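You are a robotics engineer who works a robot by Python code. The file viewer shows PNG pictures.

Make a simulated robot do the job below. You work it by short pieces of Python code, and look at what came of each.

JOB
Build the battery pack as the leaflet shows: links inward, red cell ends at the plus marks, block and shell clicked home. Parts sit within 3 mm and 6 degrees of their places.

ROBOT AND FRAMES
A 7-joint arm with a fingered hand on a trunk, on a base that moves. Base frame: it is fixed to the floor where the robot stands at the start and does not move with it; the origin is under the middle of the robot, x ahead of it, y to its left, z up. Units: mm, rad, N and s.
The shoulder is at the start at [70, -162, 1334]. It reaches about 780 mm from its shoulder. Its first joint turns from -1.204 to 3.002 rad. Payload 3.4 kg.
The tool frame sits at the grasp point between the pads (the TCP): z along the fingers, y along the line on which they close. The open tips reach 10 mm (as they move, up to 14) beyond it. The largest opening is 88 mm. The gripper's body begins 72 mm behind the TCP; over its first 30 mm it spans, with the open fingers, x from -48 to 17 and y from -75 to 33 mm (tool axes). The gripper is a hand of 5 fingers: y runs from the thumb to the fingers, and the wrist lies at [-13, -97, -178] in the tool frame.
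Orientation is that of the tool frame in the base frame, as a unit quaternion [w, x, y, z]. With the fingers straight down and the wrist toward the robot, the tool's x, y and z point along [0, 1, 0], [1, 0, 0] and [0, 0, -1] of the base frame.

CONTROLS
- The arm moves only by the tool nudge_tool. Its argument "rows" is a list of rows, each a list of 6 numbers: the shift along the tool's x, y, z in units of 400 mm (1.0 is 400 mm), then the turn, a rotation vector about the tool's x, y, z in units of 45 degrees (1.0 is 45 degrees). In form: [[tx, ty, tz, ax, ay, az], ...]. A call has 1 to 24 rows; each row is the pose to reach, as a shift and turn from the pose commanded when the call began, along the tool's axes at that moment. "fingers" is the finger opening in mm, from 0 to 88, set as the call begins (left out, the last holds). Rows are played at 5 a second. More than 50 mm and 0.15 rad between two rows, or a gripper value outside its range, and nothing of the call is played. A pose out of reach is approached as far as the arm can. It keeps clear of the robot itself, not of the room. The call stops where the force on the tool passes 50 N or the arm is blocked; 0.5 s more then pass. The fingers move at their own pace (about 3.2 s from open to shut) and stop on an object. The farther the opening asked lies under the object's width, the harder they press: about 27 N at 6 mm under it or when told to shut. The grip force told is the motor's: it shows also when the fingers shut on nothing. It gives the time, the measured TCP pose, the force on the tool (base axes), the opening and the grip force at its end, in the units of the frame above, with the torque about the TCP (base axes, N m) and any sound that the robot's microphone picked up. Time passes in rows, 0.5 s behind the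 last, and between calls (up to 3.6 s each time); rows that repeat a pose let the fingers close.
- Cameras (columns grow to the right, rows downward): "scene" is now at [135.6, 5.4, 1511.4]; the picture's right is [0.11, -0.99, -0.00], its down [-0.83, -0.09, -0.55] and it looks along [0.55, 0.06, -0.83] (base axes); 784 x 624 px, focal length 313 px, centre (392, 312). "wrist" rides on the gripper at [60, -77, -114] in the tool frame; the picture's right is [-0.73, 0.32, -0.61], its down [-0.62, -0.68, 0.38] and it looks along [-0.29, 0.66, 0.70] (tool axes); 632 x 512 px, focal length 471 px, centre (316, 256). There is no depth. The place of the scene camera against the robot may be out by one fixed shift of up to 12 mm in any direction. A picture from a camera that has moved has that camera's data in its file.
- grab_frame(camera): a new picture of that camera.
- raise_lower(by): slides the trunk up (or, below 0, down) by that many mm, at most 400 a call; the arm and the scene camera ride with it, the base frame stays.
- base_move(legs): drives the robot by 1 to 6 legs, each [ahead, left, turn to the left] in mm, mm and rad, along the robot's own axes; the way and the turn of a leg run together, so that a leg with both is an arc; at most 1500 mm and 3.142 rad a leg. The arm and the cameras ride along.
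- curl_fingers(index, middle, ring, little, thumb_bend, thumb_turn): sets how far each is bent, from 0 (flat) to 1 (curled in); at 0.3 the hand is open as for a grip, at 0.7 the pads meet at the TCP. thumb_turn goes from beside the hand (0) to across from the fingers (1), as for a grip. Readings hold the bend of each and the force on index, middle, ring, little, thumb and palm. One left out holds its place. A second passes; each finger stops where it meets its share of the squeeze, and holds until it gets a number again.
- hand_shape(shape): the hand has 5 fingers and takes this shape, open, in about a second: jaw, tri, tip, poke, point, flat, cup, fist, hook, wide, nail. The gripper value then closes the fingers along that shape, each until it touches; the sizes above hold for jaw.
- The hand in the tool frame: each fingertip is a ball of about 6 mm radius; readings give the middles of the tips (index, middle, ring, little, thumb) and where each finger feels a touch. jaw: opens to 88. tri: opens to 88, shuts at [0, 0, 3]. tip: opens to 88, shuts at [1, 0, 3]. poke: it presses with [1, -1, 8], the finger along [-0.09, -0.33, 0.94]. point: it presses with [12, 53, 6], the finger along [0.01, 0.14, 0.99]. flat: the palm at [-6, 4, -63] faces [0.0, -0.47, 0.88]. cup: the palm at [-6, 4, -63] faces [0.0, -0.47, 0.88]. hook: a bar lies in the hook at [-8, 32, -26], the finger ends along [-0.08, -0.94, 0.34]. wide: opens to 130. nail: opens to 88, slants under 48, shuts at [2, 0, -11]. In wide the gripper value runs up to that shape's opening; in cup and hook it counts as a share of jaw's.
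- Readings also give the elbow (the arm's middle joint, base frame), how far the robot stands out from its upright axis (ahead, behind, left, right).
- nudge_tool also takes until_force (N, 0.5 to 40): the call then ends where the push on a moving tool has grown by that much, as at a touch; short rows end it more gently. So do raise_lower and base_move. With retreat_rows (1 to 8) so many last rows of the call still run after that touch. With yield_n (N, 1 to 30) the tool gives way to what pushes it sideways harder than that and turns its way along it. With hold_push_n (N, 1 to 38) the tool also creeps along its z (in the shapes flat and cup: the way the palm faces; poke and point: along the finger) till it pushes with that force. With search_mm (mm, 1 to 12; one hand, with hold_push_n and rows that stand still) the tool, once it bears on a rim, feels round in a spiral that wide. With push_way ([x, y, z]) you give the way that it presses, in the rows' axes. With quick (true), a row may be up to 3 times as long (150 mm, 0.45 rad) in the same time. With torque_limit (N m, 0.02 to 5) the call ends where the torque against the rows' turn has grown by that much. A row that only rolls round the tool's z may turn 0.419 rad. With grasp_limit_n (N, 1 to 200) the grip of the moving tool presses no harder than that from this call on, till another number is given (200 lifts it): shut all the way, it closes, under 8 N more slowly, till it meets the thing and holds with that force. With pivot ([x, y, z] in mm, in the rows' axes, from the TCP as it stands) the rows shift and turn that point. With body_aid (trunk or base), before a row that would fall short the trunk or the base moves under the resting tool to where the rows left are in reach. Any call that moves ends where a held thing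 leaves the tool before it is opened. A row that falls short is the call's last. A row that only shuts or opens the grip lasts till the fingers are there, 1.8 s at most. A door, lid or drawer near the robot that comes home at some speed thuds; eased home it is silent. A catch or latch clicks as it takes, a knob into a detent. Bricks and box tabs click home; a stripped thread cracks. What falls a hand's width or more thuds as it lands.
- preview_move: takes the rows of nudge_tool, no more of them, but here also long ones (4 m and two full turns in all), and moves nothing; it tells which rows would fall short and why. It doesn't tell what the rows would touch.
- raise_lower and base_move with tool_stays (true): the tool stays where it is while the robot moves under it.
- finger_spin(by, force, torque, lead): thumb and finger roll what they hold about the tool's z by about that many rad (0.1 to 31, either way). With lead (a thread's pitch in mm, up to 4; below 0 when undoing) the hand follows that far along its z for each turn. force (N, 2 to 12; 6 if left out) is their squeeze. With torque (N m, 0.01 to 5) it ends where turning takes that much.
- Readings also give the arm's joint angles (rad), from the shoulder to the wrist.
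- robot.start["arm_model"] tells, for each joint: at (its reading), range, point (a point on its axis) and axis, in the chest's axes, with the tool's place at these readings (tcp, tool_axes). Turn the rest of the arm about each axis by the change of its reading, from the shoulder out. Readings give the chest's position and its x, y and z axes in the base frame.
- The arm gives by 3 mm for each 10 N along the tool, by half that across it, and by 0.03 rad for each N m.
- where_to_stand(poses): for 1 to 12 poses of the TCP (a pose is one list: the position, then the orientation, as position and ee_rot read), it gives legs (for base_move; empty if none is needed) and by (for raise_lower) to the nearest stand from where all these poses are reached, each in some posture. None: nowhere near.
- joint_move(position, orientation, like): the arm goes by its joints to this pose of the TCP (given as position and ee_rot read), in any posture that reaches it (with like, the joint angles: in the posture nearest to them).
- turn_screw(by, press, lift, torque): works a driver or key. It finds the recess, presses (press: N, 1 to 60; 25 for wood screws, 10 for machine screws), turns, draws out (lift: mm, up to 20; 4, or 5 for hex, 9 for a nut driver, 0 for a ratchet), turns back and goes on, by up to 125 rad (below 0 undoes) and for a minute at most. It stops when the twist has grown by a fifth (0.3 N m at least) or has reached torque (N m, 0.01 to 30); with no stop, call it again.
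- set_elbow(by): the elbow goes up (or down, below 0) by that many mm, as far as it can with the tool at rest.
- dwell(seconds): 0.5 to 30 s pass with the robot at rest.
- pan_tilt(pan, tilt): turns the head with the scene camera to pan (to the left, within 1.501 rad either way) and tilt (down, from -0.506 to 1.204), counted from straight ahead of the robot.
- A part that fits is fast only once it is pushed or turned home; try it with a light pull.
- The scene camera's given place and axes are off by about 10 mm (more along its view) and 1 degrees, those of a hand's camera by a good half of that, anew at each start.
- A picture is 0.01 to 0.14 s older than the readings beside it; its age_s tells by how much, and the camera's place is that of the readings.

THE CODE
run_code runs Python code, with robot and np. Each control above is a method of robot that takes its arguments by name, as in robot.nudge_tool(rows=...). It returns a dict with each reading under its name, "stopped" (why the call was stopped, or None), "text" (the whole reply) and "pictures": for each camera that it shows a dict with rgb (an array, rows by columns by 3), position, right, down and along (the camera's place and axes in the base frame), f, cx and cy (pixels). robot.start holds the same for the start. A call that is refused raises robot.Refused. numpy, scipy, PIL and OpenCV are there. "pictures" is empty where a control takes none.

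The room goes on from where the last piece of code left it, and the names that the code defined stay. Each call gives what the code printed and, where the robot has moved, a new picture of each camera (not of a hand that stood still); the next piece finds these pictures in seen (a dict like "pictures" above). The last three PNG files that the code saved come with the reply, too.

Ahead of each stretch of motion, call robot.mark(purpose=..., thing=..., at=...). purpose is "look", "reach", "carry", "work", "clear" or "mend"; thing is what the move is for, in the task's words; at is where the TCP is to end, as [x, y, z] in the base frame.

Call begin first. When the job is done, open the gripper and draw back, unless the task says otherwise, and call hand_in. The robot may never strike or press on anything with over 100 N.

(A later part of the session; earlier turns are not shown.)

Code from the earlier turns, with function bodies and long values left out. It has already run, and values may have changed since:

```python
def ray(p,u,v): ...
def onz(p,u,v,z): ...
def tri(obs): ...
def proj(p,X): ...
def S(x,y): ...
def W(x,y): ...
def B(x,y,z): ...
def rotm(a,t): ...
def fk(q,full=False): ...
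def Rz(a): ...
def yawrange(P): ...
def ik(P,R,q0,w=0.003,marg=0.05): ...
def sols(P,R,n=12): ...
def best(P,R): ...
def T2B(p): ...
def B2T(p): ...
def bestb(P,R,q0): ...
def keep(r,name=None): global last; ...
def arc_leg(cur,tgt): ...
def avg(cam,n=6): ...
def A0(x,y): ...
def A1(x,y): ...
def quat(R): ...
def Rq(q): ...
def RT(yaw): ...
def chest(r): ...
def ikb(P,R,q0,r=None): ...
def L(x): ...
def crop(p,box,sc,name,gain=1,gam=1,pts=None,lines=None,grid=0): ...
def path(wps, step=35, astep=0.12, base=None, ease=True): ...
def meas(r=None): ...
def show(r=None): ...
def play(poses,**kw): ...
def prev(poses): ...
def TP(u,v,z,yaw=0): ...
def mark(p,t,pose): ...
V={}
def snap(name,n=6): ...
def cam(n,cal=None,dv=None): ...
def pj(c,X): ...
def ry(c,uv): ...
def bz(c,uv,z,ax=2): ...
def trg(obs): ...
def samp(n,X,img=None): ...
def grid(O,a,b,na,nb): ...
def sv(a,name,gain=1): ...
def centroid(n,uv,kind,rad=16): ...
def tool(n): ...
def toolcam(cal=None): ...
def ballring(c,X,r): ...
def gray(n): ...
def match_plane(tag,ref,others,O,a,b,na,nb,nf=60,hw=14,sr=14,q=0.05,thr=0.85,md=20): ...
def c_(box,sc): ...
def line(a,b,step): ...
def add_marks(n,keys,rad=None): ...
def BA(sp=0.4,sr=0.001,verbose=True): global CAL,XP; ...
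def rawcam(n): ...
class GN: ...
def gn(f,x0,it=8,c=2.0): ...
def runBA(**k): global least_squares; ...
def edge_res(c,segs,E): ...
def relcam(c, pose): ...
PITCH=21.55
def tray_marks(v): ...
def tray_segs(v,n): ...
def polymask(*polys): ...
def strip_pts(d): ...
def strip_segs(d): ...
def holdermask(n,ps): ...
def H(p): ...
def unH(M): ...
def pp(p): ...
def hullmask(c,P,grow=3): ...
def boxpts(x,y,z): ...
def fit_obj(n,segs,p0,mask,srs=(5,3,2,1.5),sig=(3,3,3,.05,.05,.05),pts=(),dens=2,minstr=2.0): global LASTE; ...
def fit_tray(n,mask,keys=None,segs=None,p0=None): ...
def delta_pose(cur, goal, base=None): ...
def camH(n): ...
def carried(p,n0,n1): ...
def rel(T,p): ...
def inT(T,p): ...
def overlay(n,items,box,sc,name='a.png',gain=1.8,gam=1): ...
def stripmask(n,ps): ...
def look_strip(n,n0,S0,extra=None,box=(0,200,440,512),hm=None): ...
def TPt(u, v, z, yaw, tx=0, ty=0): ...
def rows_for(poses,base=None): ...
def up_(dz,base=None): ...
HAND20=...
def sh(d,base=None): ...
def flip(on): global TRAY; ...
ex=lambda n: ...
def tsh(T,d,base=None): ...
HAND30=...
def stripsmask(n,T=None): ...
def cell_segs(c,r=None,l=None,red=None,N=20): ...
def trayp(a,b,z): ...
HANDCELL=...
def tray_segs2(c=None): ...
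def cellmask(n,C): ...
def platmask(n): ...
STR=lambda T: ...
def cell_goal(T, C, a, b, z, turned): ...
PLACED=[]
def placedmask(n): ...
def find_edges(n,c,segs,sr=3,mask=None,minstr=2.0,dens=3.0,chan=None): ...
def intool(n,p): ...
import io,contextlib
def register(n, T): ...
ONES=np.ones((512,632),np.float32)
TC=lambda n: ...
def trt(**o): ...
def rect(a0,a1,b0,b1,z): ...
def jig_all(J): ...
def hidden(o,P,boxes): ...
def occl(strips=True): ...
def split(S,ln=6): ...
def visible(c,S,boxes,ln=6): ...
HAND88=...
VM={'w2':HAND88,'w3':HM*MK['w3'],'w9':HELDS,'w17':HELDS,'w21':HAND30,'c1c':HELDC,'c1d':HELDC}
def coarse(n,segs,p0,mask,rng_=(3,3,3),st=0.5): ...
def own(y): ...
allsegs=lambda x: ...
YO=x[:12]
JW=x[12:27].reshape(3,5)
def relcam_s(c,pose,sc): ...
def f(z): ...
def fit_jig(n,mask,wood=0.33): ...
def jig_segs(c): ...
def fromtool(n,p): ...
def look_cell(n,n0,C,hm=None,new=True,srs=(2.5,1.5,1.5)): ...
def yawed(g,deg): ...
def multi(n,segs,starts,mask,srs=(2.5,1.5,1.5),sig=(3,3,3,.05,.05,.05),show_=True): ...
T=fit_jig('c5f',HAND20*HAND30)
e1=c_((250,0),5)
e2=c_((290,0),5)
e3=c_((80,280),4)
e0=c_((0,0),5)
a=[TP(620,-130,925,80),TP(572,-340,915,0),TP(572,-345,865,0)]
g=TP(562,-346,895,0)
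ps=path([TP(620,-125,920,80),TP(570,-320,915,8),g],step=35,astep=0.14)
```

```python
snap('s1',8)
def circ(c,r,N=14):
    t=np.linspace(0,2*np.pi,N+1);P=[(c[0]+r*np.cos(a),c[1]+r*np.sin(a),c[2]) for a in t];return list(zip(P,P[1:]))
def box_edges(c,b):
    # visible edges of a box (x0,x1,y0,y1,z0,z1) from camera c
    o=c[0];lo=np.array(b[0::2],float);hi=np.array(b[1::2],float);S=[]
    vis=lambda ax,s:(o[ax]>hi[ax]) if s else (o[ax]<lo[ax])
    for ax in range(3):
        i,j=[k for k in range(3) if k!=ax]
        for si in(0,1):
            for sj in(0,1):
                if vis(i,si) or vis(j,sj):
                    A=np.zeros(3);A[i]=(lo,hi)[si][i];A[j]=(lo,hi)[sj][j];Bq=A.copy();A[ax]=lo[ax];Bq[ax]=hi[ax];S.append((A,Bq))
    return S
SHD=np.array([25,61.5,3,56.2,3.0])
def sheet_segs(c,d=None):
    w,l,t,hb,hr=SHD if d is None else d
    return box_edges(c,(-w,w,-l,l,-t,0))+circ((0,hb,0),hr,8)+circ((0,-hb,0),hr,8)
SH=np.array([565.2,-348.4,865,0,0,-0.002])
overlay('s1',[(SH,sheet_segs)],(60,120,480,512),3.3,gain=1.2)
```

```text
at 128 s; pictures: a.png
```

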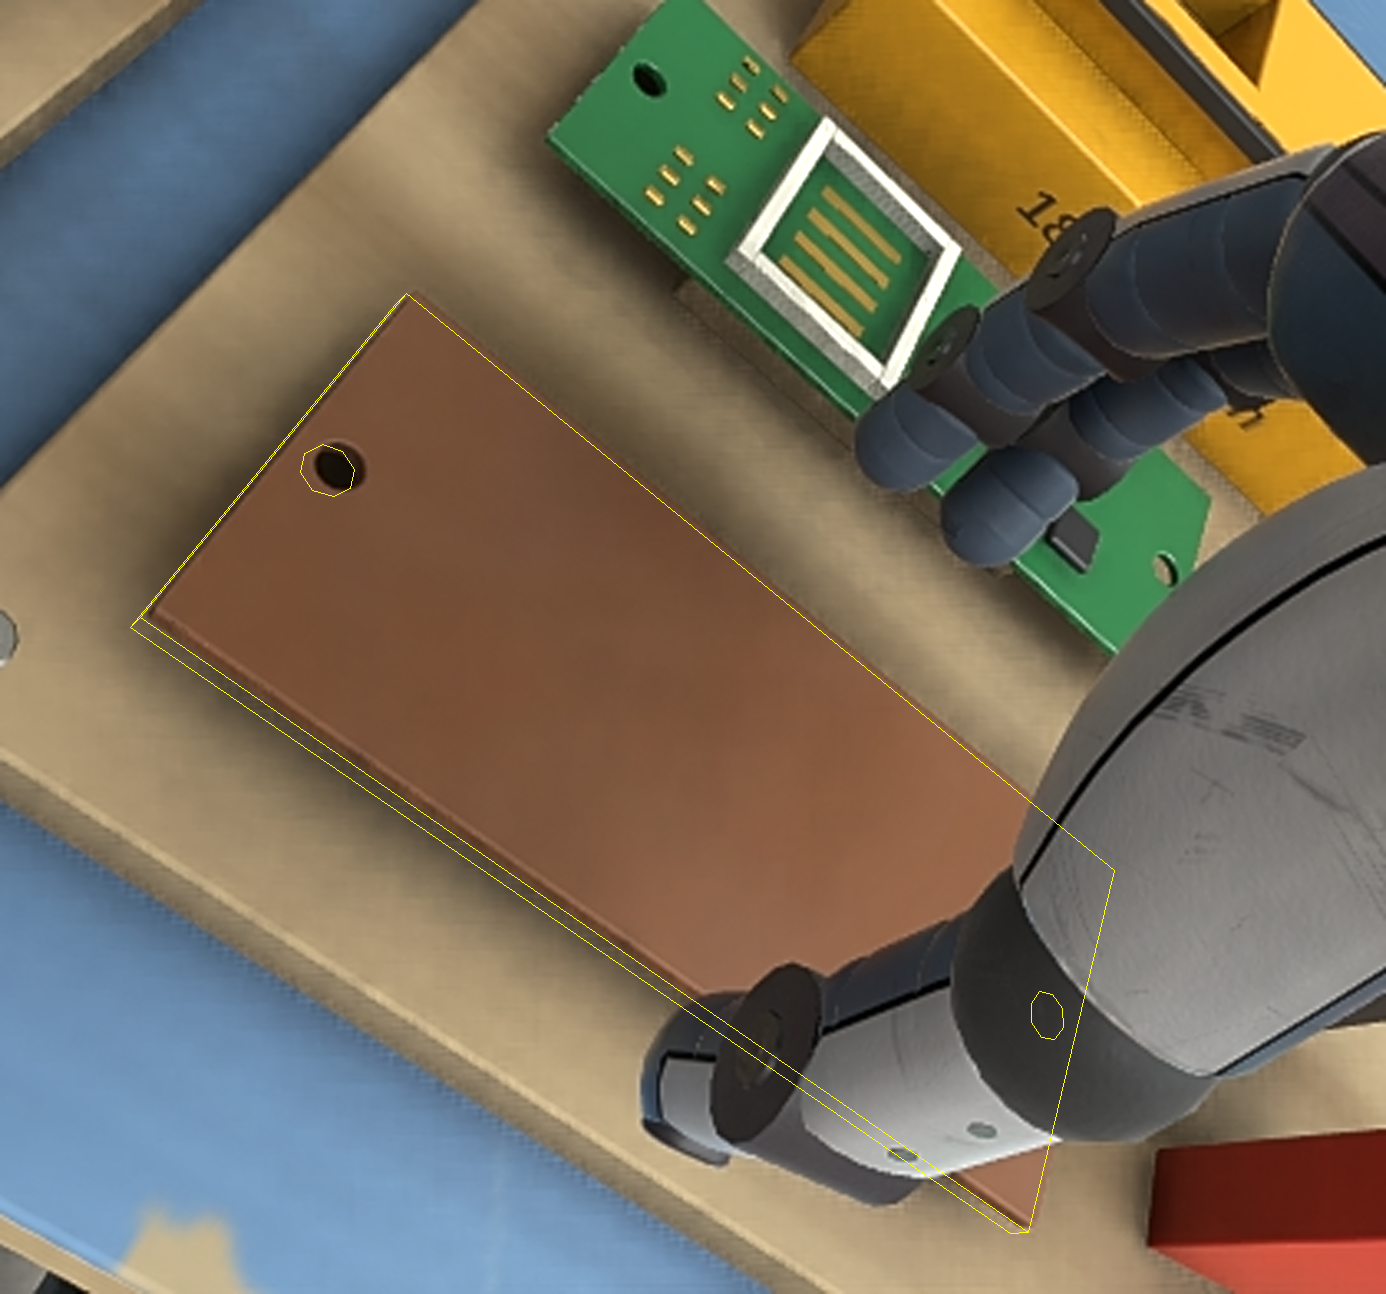

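```python
HAND62=polymask([(315,255),(322,235),(350,208),(385,180),(470,152),(632,152),(632,512),(425,462),(385,470),(335,489),(278,476),(252,463),(250,440),(265,416),(298,408),(345,396),(364,380),(370,345),(392,300),(400,272),(385,284),(360,295),(343,284),(340,270),(322,270)])
def fit_dims(segf,d0,p0,views,fixed=(),srs=(4,2.5,1.5,1.5),sd=1.0):
    names=list(views);nd=len(d0);ps=[]
    for n in names:
        ps.append(coarse(n,segf(relcam(cam(n),p0),d0),p0,views[n],(3,3,2)))
    x=np.r_[d0,np.concatenate(ps)];sdv=np.array([0.01 if i in fixed else sd for i in range(nd)])
    for sr in srs:
        cs={n:relcam(cam(n),x[nd+6*j:nd+6*j+6]) for j,n in enumerate(names)}
        Es={n:find_edges(n,cs[n],segf(cs[n],x[:nd]),sr,views[n],minstr=3,dens=2) for n in names}
        def f(x):
            r=[(x[:nd]-d0)/sdv]
            for j,n in enumerate(names):
                q=x[nd+6*j:nd+6*j+6]
                r+=[edge_res(relcam(cam(n),q),segf(cs[n],x[:nd]),Es[n])/0.4,np.tile((q-p0)/np.array([3,3,3,.008,.008,.03]),4)]
            return np.concatenate(r)
        o=gn(f,x,c=1,it=5);x=o.x
    print('dims',x[:nd].round(2),o.sd[:nd].round(2))
    P={n:x[nd+6*j:nd+6*j+6] for j,n in enumerate(names)}
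    for n in names:print(' ',n,pp(P[n]),len(Es[n]),np.median(np.abs(edge_res(relcam(cam(n),P[n]),segf(cs[n],x[:nd]),Es[n]))).round(2))
    return x[:nd],P
def sheet_segs(c,d=None):
    w,l,t,hb,hr=SHD if d is None else d
    S=rect(-w,w,-l,l,0)
    if c[0][0]<-w-30:S.append(((-w,-l,-t),(-w,l,-t)))
    if c[0][1]>l+30:S.append(((-w,l,-t),(w,l,-t)))
    return S+circ((0,hb,0),hr,6)+circ((0,-hb,0),hr,6)
SHD,PS=fit_dims(sheet_segs,np.array([25,61.2,2.5,55.95,3.1]),np.array([565.5,-348.8,865,0,0,0]),{'s1':HAND62,'c1c':HANDCELL,'c2d':HANDCELL,'w0':ONES},fixed=(3,))
PD=np.array([22,61.2,1.6,55.95,3.1,17.6,33.3,3.3,2.5,4.0])
def pcb_segs(c,d=None):
    w,l,t,hb,hr,sa,s1,s0,st,sh_=PD if d is None else d
    S=rect(-w,w,-l,l,0)+circ((0,hb,0),hr,6)+circ((0,-hb,0),hr,6)+rect(-sa,sa,s0,s1,sh_)+rect(-sa+st,sa-st,s0+st,s1-st,sh_)
    if c[0][0]<-w-30:S+=[((-w,-l,-t),(-w,l,-t)),((-sa,s0,0),(-sa,s1,0))]
    if c[0][1]>l+30:S+=[((-sa,s1,0),(sa,s1,0))]
    return S
PD,PP=fit_dims(pcb_segs,PD,np.array([645.5,-349.4,864.5,0,0,-0.021]),{'s1':HAND62,'c1c':HANDCELL,'c2d':HANDCELL,'w1':HAND88,'w2':HAND88,'w3':HAND62},fixed=(3,))
overlay('s1',[(PS['s1'],sheet_segs),(PP['s1'],pcb_segs)],(80,90,460,512),3.3,gain=1.2)
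print(tool('s1')[0]);tc=toolcam();print('DIP',bz(tc,(346,225.5),13.5,0),'PIP',bz(tc,(385,198.5),14,0))
```

```text
dims [24.87 61.49  0.01 55.95  3.06] [0.06 0.06 0.04 0.01 0.04]
  s1 [ 566.06 -348.94  865.44   -0.11   -0.17   -0.35] 413 0.06
  c1c [ 565.1  -349.1   864.82   -0.41   -0.33   -0.  ] 105 0.04
  c2d [ 564.52 -348.41  864.81   -0.35   -0.14   -0.2 ] 129 0.04
  w0 [ 564.95 -349.4   865.22   -0.05   -0.11   -0.57] 99 0.04
dims [21.7  61.52  0.13 55.95  2.96 17.32 32.9   5.79 -0.04  4.06] [0.05 0.08 0.04 0.01 0.07 0.04 0.08 0.1  0.02 0.03]
  s1 [ 644.62 -350.09  865.68    0.04   -0.08   -1.45] 467 0.12
  c1c [ 644.97 -351.67  863.34   -0.55   -0.19   -1.31] 353 0.12
  c2d [ 644.41 -351.66  863.01   -0.47   -0.05   -1.55] 291 0.08
  w1 [ 644.72 -349.12  864.83    0.13   -0.19   -1.66] 338 0.09
  w2 [ 645.37 -349.06  864.14   -0.01   -0.01   -1.37] 26 0.05
  w3 [ 645.01 -348.95  864.27   -0.18    0.05   -1.46] 175 0.08
[ 562.498 -347.523  893.815]
DIP [ 13.5    38.865 -10.949] PIP [ 14.     39.102 -31.549]
at 128 s; pictures: a.png
```

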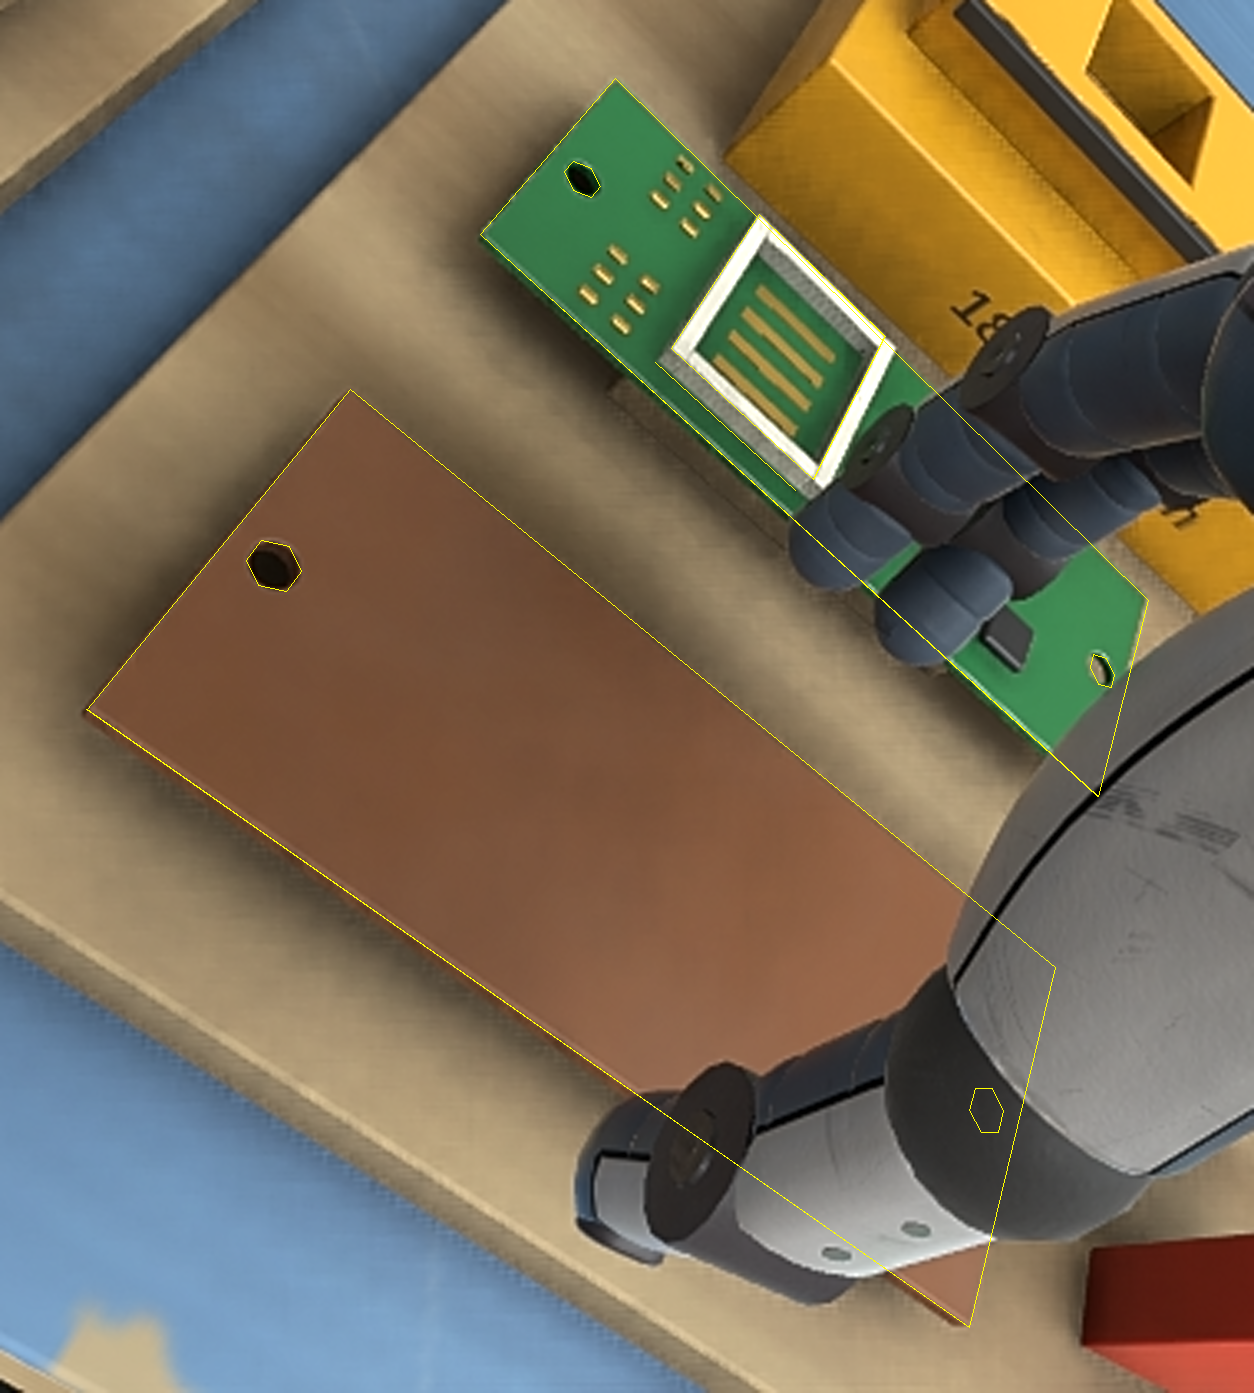

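```python
print(SHD,PD,{k:pp(v) for k,v in PS.items()},{k:pp(v) for k,v in PP.items()})
crop(V['s1'],(0,0,632,512),2,'a.png',gain=1.2)
sc=avg('scene');crop(sc,(392,200,784,624),3,'b.png')
```

```text
[24.87  61.488  0.007 55.95   3.06 ] [21.704 61.524  0.133 55.949  2.963 17.318 32.901  5.789 -0.045  4.064] {'s1': array([ 566.06, -348.94,  865.44,   -0.11,   -0.17,   -0.35]), 'c1c': array([ 565.1 , -349.1 ,  864.82,   -0.41,   -0.33,   -0.  ]), 'c2d': array([ 564.52, -348.41,  864.81,   -0.35,   -0.14,   -0.2 ]), 'w0': array([ 564.95, -349.4 ,  865.22,   -0.05,   -0.11,   -0.57])} {'s1': array([ 644.62, -350.09,  865.68,    0.04,   -0.08,   -1.45]), 'c1c': array([ 644.97, -351.67,  863.34,   -0.55,   -0.19,   -1.31]), 'c2d': array([ 644.41, -351.66,  863.01,   -0.47,   -0.05,   -1.55]), 'w1': array([ 644.72, -349.12,  864.83,    0.13,   -0.19,   -1.66]), 'w2': array([ 645.37, -349.06,  864.14,   -0.01,   -0.01,   -1.37]), 'w3': array([ 645.01, -348.95,  864.27,   -0.18,    0.05,   -1.46])}
at 128 s; pictures: a.png, b.png
```

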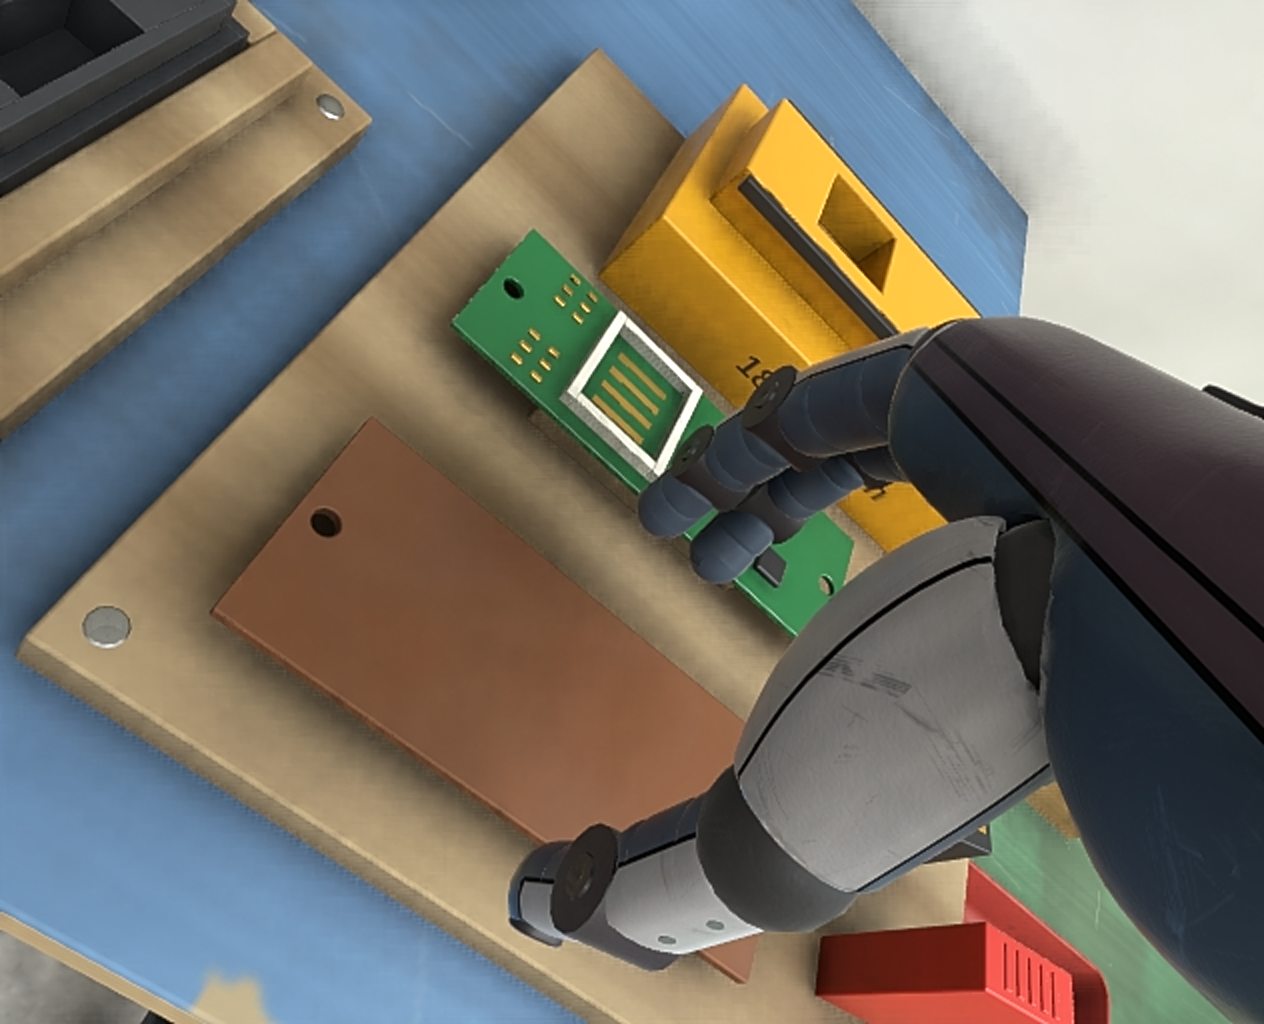

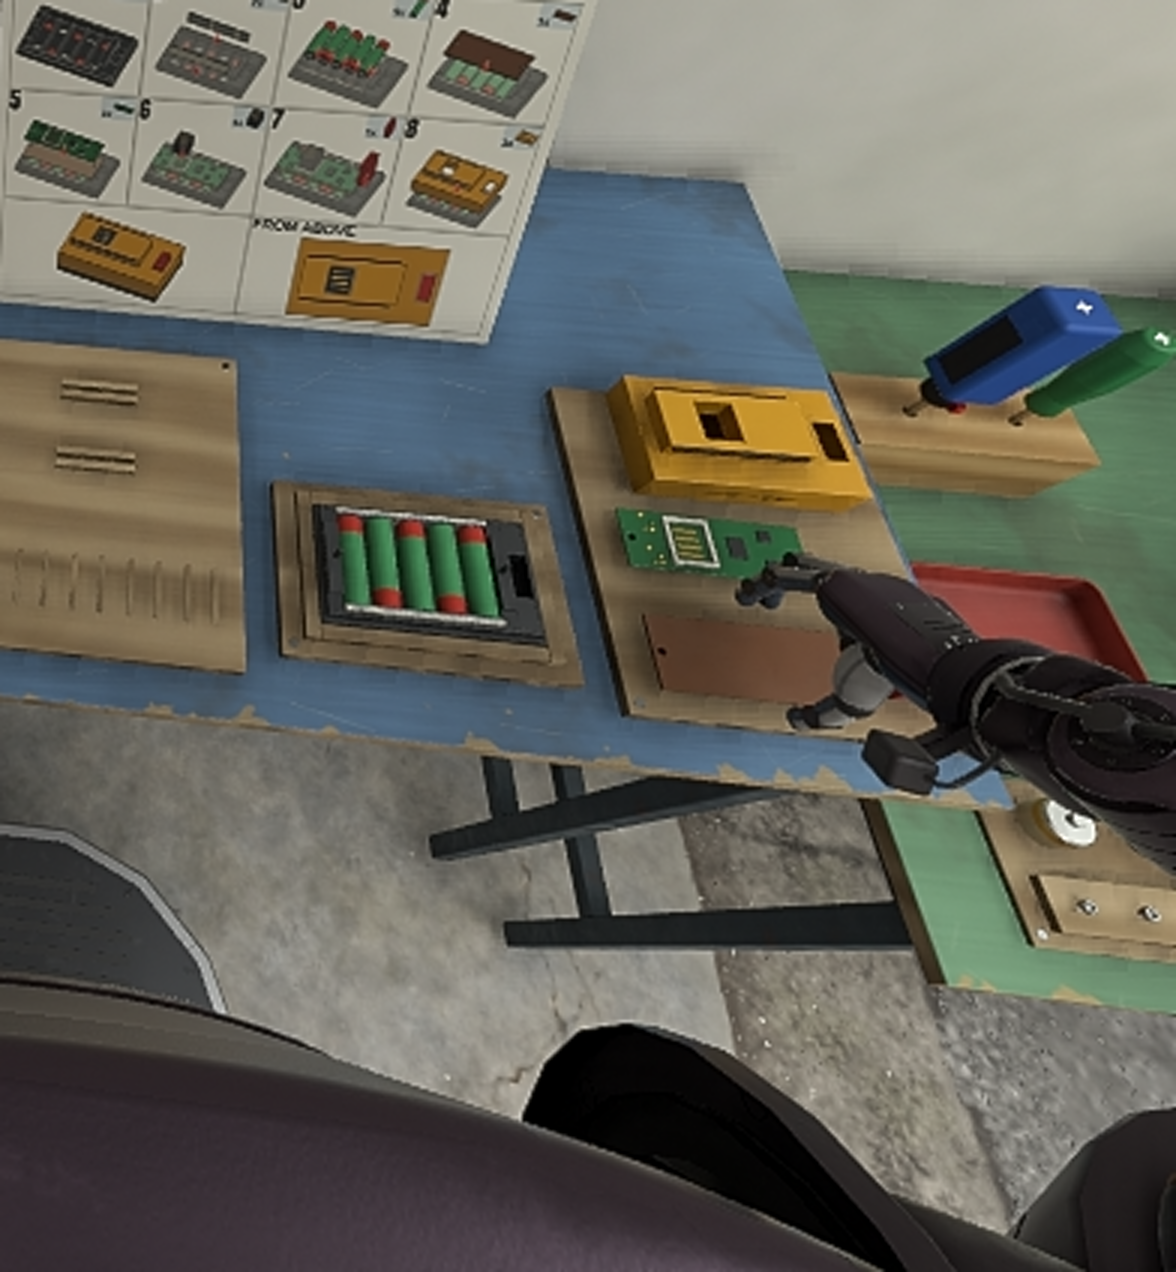

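```python
show()
crop(V['s1'],(90,280,170,340),12,'a.png',gain=1.6)
c=relcam(cam('s1'),PS['s1'])
w,l=SHD[:2]
ls=[pj(c,np.array([(-w,l,-t),(-w,l-8,-t)])) for t in (0,1,2,3)]+[pj(c,np.array([(-w,-l,-t),(-w,-l+8,-t)])) for t in (0,1,2,3)]
crop(V['s1'],(90,280,170,340),12,'b.png',gain=1.6,lines=ls)
crop(V['s1'],(320,450,400,510),12,'c.png',gain=1.6,lines=ls)
print(c[0], pp(intool('s1',PS['s1'])))
```

```text
t 127.8 stopped None | TCP [ 560.6 -346.   892.7] cmd [ 562. -346.  895.] yaw -0.3 z [ 0.003 -0.    -1.   ] | F [-0.1  0.3 -0.5] M [ 0.    0.   -0.01] | w 61.3 0.1 [0.0, 0.1, 0.0, 0.0, 0.1, 0.0]
  q [0.979, 1.496, -2.012, 1.581, -0.927, -0.138, 2.522] tips [[7.9, 37.5, 2.8], [-6.6, 37.7, 3.0], [-20.9, -6.1, -45.3], [-29.8, -5.2, -51.9], [0.0, -36.8, 1.9]] chest [ 225.3  117.7 1334.1]
   joints allow a turn about the tool's z of [0.0, 0.0]
[-90.493  67.208 149.207] [ -1.37   3.44  28.39 179.96  -0.07  90.24]
at 128 s; pictures: a.png, b.png, c.png
```

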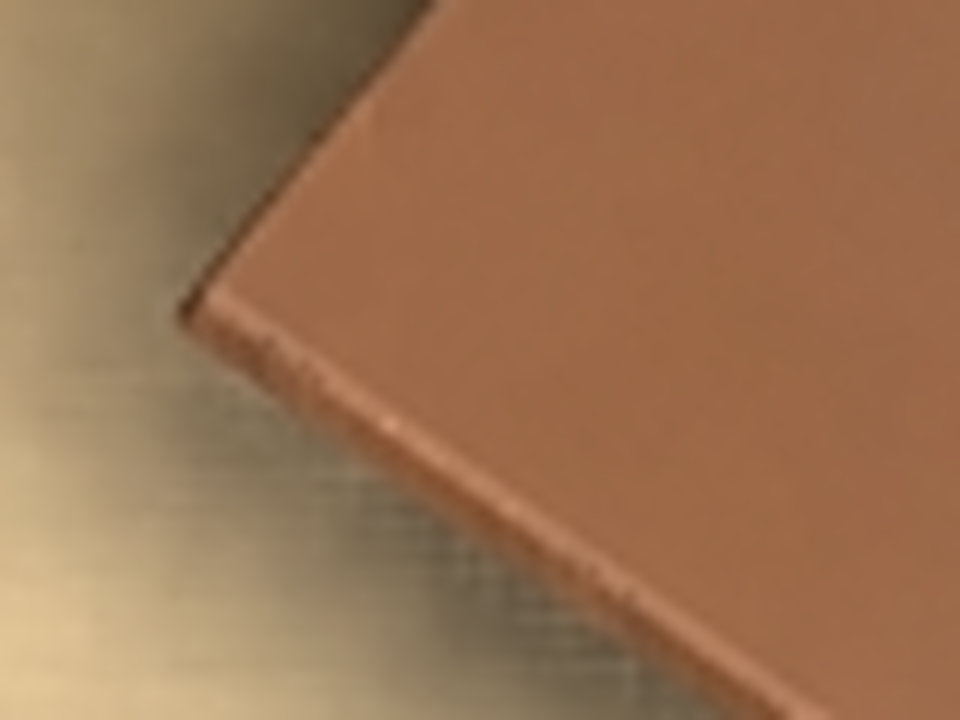

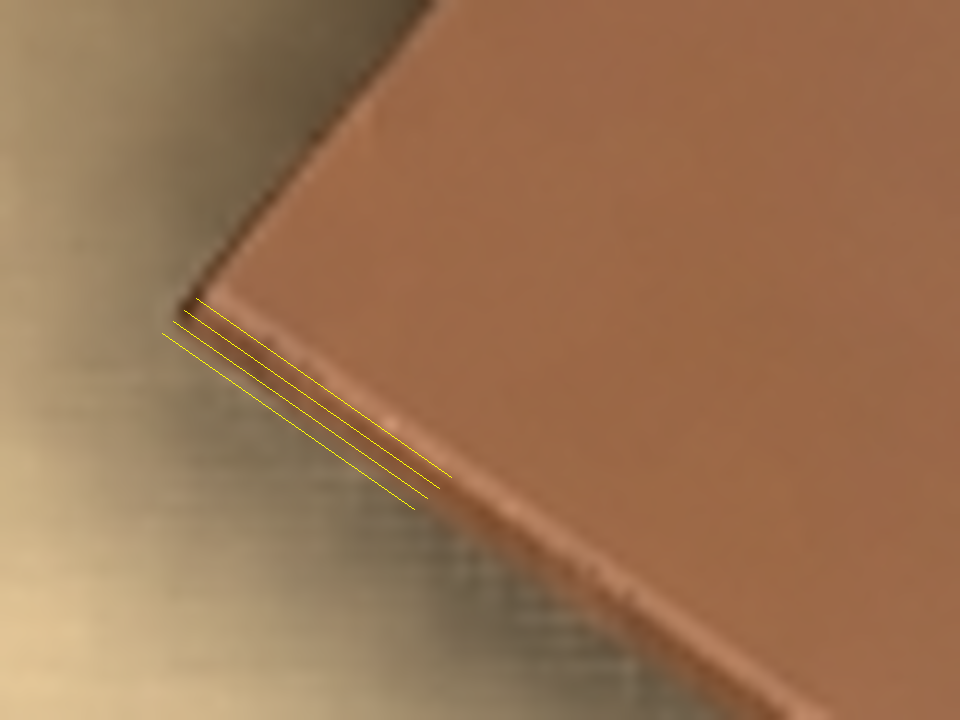

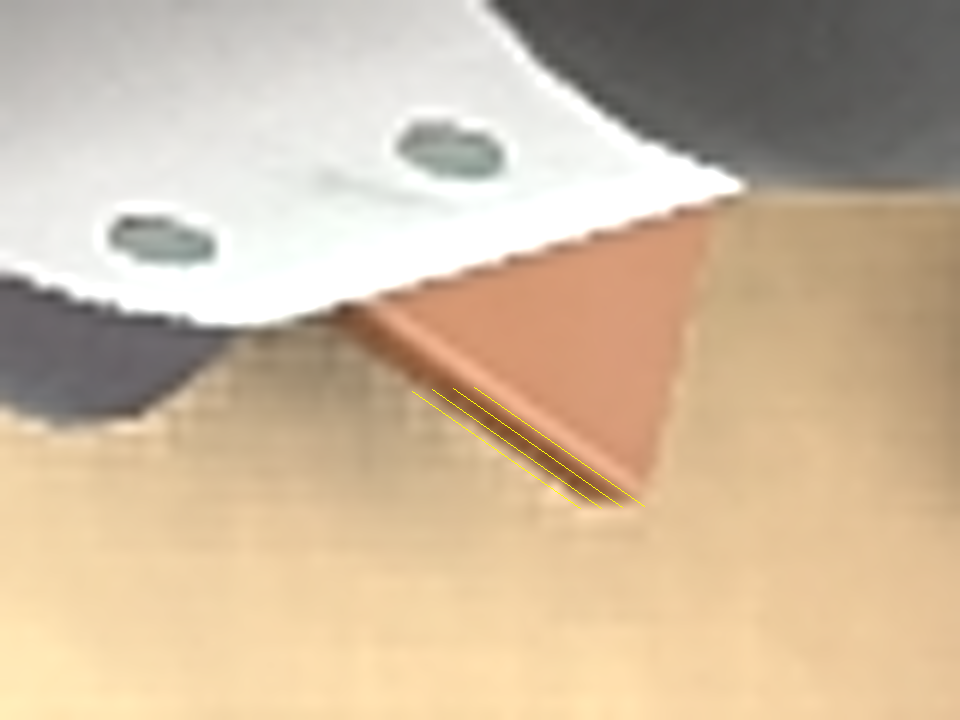

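```python
SHD[2]=2.1
g=sh((3.2,-1.5,-26.8))
prev([g])
mark('reach','brown sheet',g)
r=play(path([sh((3.0,-1.4,-14)),g],step=8))
```

```text
every row is in reach
fingertips at the last pose, as now bent (base frame): [[679.0, -123.0, 864.0], [684.0, -137.0, 864.0], [647.0, -165.0, 913.0], [650.0, -173.0, 919.0], [611.0, -155.0, 865.0]]
t 129.3 stopped None | TCP [ 563.7 -346.7  868.3] cmd [ 565.2 -347.5  868.2] yaw -0.3 z [ 0.003 -0.    -1.   ] | F [ 0.4  0.3 -0.5] M [ 0.    0.04 -0.02] | w 61.3 0.1 [0.0, 0.0, 0.0, 0.0, 0.1, 0.1]
  q [0.838, 1.419, -1.925, 1.484, -1.176, -0.175, 2.793] tips [[7.9, 37.5, 2.8], [-6.6, 37.7, 3.0], [-20.9, -6.1, -45.3], [-29.8, -5.2, -51.9], [0.0, -36.8, 1.9]] chest [ 225.3  117.8 1334.1]
   joints allow a turn about the tool's z of [0.0, 0.0]
at 129 s; pictures: scene, wrist
```

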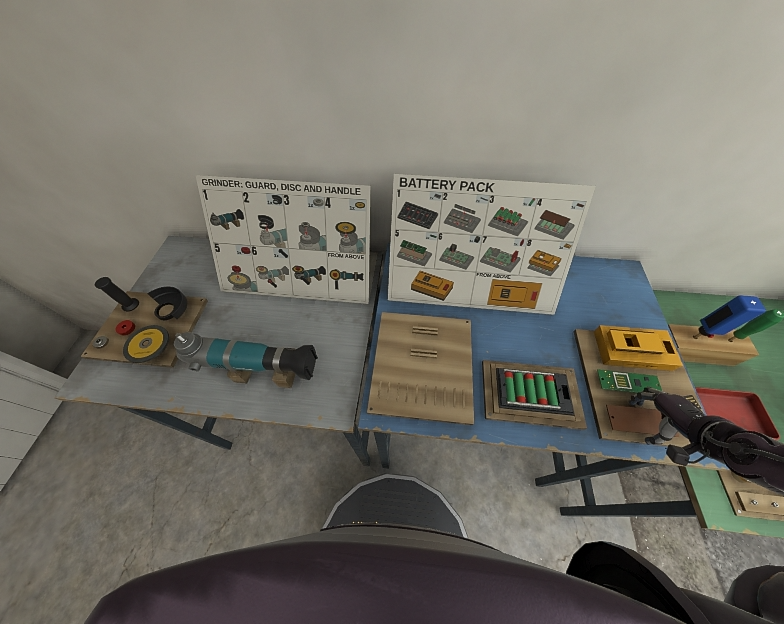

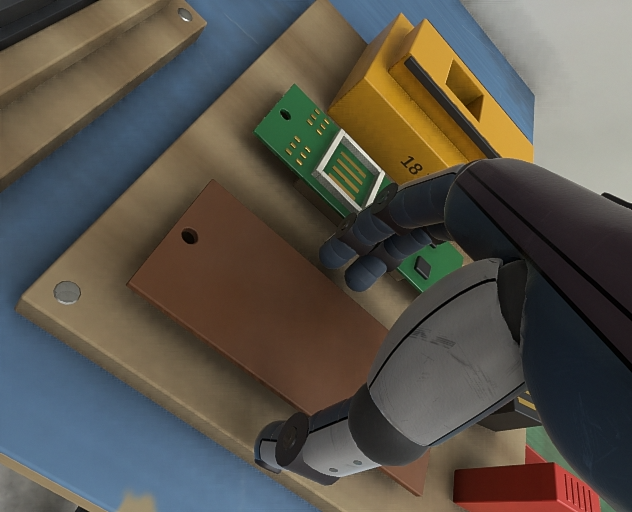

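```python
snap('s2')
p=coarse('s2',sheet_segs(relcam(cam('s2'),PS['s1'])),PS['s1'],HAND62)
p=fit_obj('s2',sheet_segs,p,HAND62,srs=(2,1.5,1.2),sig=(3,3,3,.004,.004,.02));PS['s2']=p
print(pp(p),pp(intool('s2',p)),tool('s2')[0])
tips=np.array(last['fingertips'])[[0,1,4]]
c=toolcam();ls=[]
def ballcirc(c,t,r=6):
    d=t-c[0];d/=np.linalg.norm(d);e1=np.cross(d,[0,0,1]);e1/=np.linalg.norm(e1);e2=np.cross(d,e1)
    return pj(c,np.array([t+r*(np.cos(a)*e1+np.sin(a)*e2) for a in np.linspace(0,2*np.pi,25)]))
ls=[ballcirc(c,t) for t in tips]
cc=relcam(cam('s2'),p);ls+=[pj(cc,np.array(g[:2],float)) for g in sheet_segs(cc)]
crop(V['s2'],(100,150,460,512),3,'a.png',gain=1.5,lines=ls)
```

```text
fit n 464 med 0.17 rms 0.26 sd [0.056 0.021 0.08  0.001 0.001 0.001]
[ 563.48 -347.9   864.76    0.46    0.23   -0.21] [  -1.02    0.59    2.5  -179.6    -0.45   90.04] [ 562.878 -346.882  867.256]
at 129 s; pictures: a.png
```

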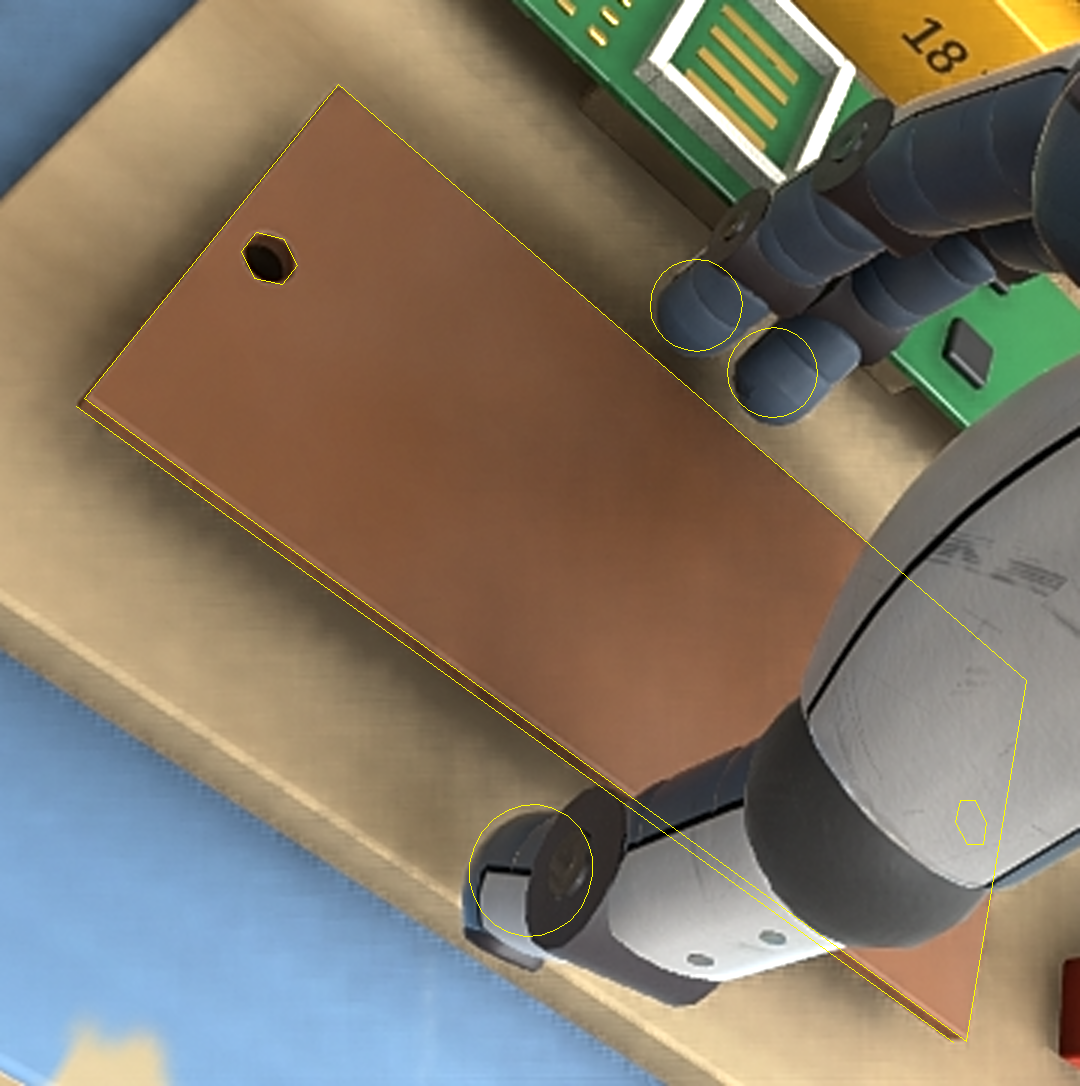

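```python
g=sh((0.8,-0.9,-1.3))
mark('reach','brown sheet',g)
r=play([g]*5,fingers=0,grasp_limit_n=9)
```

```text
t 130.9 stopped None | TCP [ 563.8 -348.6  865.5] cmd [ 566.  -348.4  866.9] yaw -0.3 z [ 0.003 -0.    -1.   ] | F [-0.4  0.7 -1.1] M [-0.03  0.   -0.02] | w 45.2 9.2 [4.1, 4.8, 0.0, 0.1, 8.8, 0.0]
  q [0.826, 1.412, -1.915, 1.473, -1.208, -0.175, 2.826] tips [[7.3, 29.2, 3.0], [-7.2, 28.8, 3.7], [-21.2, -5.7, -49.1], [-30.9, -6.7, -56.5], [0.1, -29.1, 2.8]] chest [ 225.4  117.8 1334.1]
   mean force [0.11, -0.17, 0.14]
   touch [[7.1, 24.9, 3.3], [-7.0, 24.5, 2.4], None, None, [-0.4, -25.5, 1.6]]
   joints allow a turn about the tool's z of [0.0, 0.0]
at 131 s; pictures: scene, wrist
```

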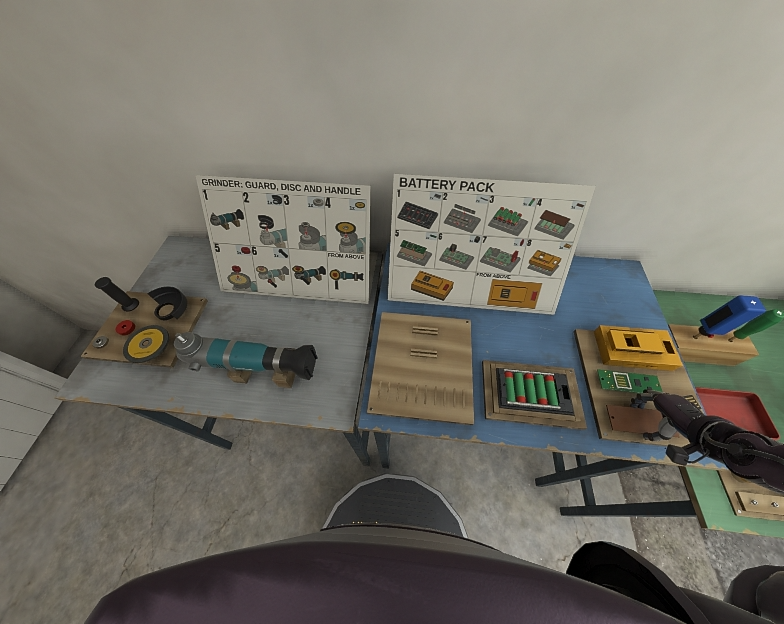

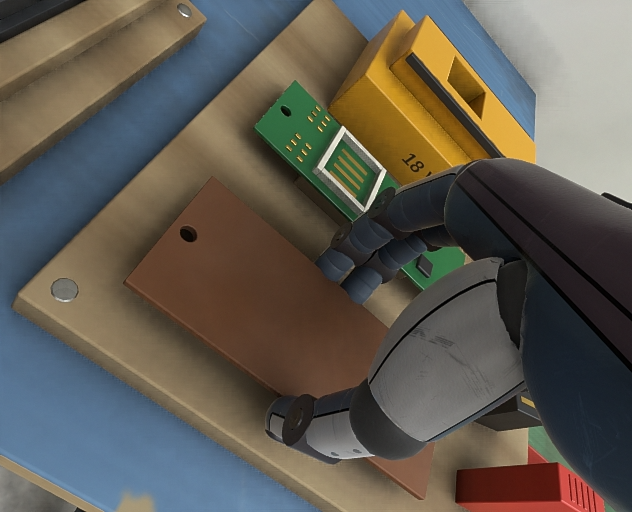

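```python
snap('s3')
p=fit_obj('s3',sheet_segs,coarse('s3',sheet_segs(relcam(cam('s3'),PS['s2'])),PS['s2'],HAND62),HAND62,srs=(2.5,1.5,1.2),sig=(3,3,3,.02,.02,.03));PS['s3']=p
print(pp(p),pp(intool('s3',p)))
t=trayp(0,0,42)
g=TP(t[0],t[1],t[2],0)
ps=path([up_(8),sh((1,6,28)),TP(580,-285,906),TP(t[0]-3,t[1]-35,906),g],step=16)
if len(ps)>24: ps=path([up_(8),sh((1,6,28)),TP(580,-285,906),TP(t[0]-3,t[1]-35,906),g],step=22)
print(len(ps));prev(ps)
```

```text
fit n 447 med 0.15 rms 0.27 sd [0.056 0.02  0.077 0.002 0.001 0.001]
[ 563.07 -348.01  866.57    0.14   -0.07   -0.56] [  -0.16   -0.73    0.31 -179.93   -0.1    90.38]
17
every row is in reach
fingertips at the last pose, as now bent (base frame): [[641.0, 88.0, 896.0], [646.0, 75.0, 896.0], [617.0, 50.0, 948.0], [620.0, 40.0, 954.0], [589.0, 62.0, 896.0]]
at 131 s; pictures: scene, wrist
```

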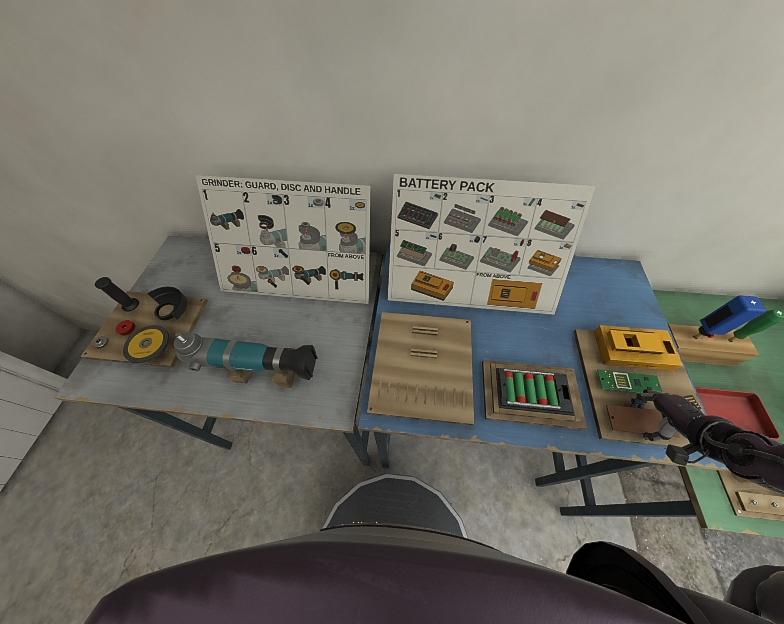

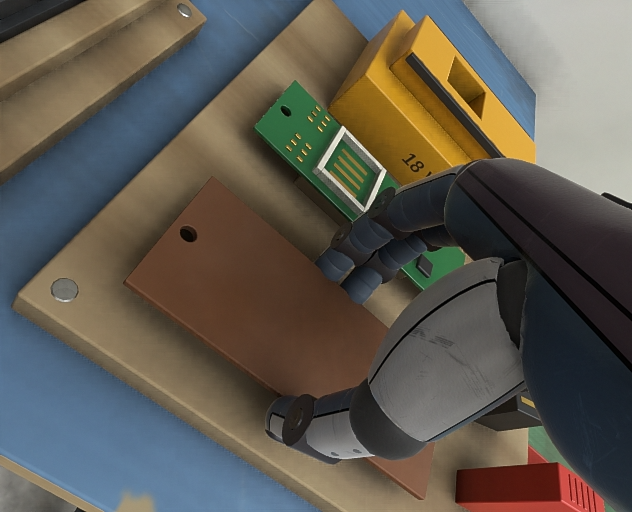

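```python
mark('carry','brown sheet',g)
r=play(ps)
```

```text
t 134.8 stopped None | TCP [ 607.6 -133.7  898.1] cmd [ 606.6 -134.8  899.2] yaw -0.3 z [ 0.002  0.001 -1.   ] | F [-0.5 -1.2 -0.9] M [ 0.04  0.02 -0.02] | w 45.3 8.8 [4.1, 4.2, 0.1, 0.0, 8.3, 0.1]
  q [1.103, 1.159, -2.072, 2.04, -0.014, -0.84, 1.772] tips [[7.9, 28.1, 3.4], [-7.8, 29.3, 3.4], [-21.3, -4.9, -53.9], [-31.3, -5.6, -59.3], [0.1, -29.1, 2.8]] chest [ 227.4  117.1 1333.7]
   touch [[8.0, 25.6, 3.0], [-7.9, 25.5, 2.7], None, None, [0.5, -24.6, 2.1]]
   joints allow a turn about the tool's z of [0.698, -5.585]
at 135 s; pictures: scene, wrist
```

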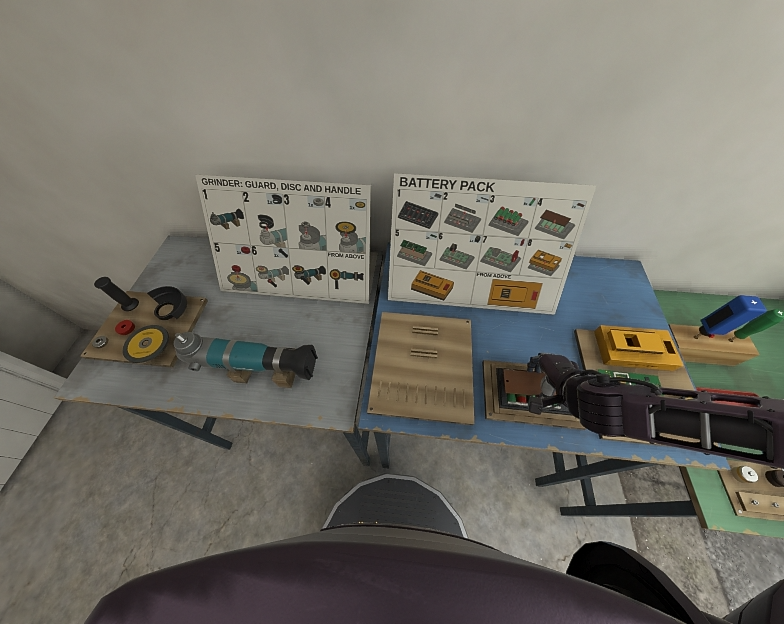

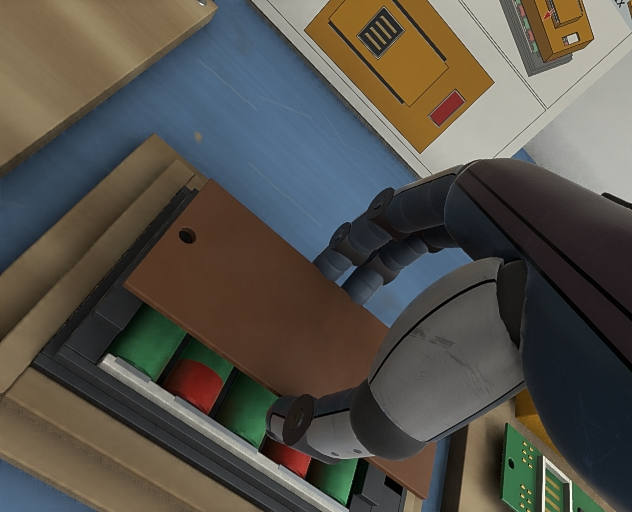

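```python
snap('s4')
HAND45=HAND62*polymask([(305,262),(335,215),(400,180),(460,240),(400,275),(365,312),(335,290)],[(260,420),(275,390),(355,385),(370,465),(330,468),(265,442)])
def meas_plate(n,p0,segs,w,l,hand):
    p=fit_obj(n,segs,coarse(n,segs(relcam(cam(n),p0)),p0,hand,(2,2,2)),hand,srs=(3,2,1.5,1.2),sig=(3,3,3,.03,.03,.03))
    m=hand*hullmask(relcam(cam(n),p),boxpts((-w,w),(-l,l),(-2.2,0)))
    T=fit_jig(n,m)
    print('in tool',pp(intool(n,p)),'\n tray',pp(T),'\n rel',pp(rel(T,p)))
    return p,T
p,T=meas_plate('s4',carried(PS['s3'],'s3','s4'),sheet_segs,*SHD[:2],HAND45);PS['s4']=p
c=relcam(cam('s4'),T)
PIN=circ((0,55.95,30),2.5)+circ((0,55.95,18.4),2.5)
overlay('s4',[(p,sheet_segs),(T,[g for _,g in visible(c,jig_all(JW)+own(YO),occl(2))]+PIN)],(0,120,460,512),3,'a.png',gain=1.7)
```

```text
fit n 413 med 0.07 rms 0.19 sd [0.056 0.016 0.076 0.001 0.001 0.001]
  jig n 247 638 med 0.12 0.37
in tool [ -0.08  -2.63  -2.67 178.91  -2.37  90.46] 
 tray [ 606.69 -134.49  857.03   -0.      0.01   -0.22] 
 rel [-1.35  0.52 44.7  -1.1   2.27 -0.44]
at 135 s; pictures: a.png
```

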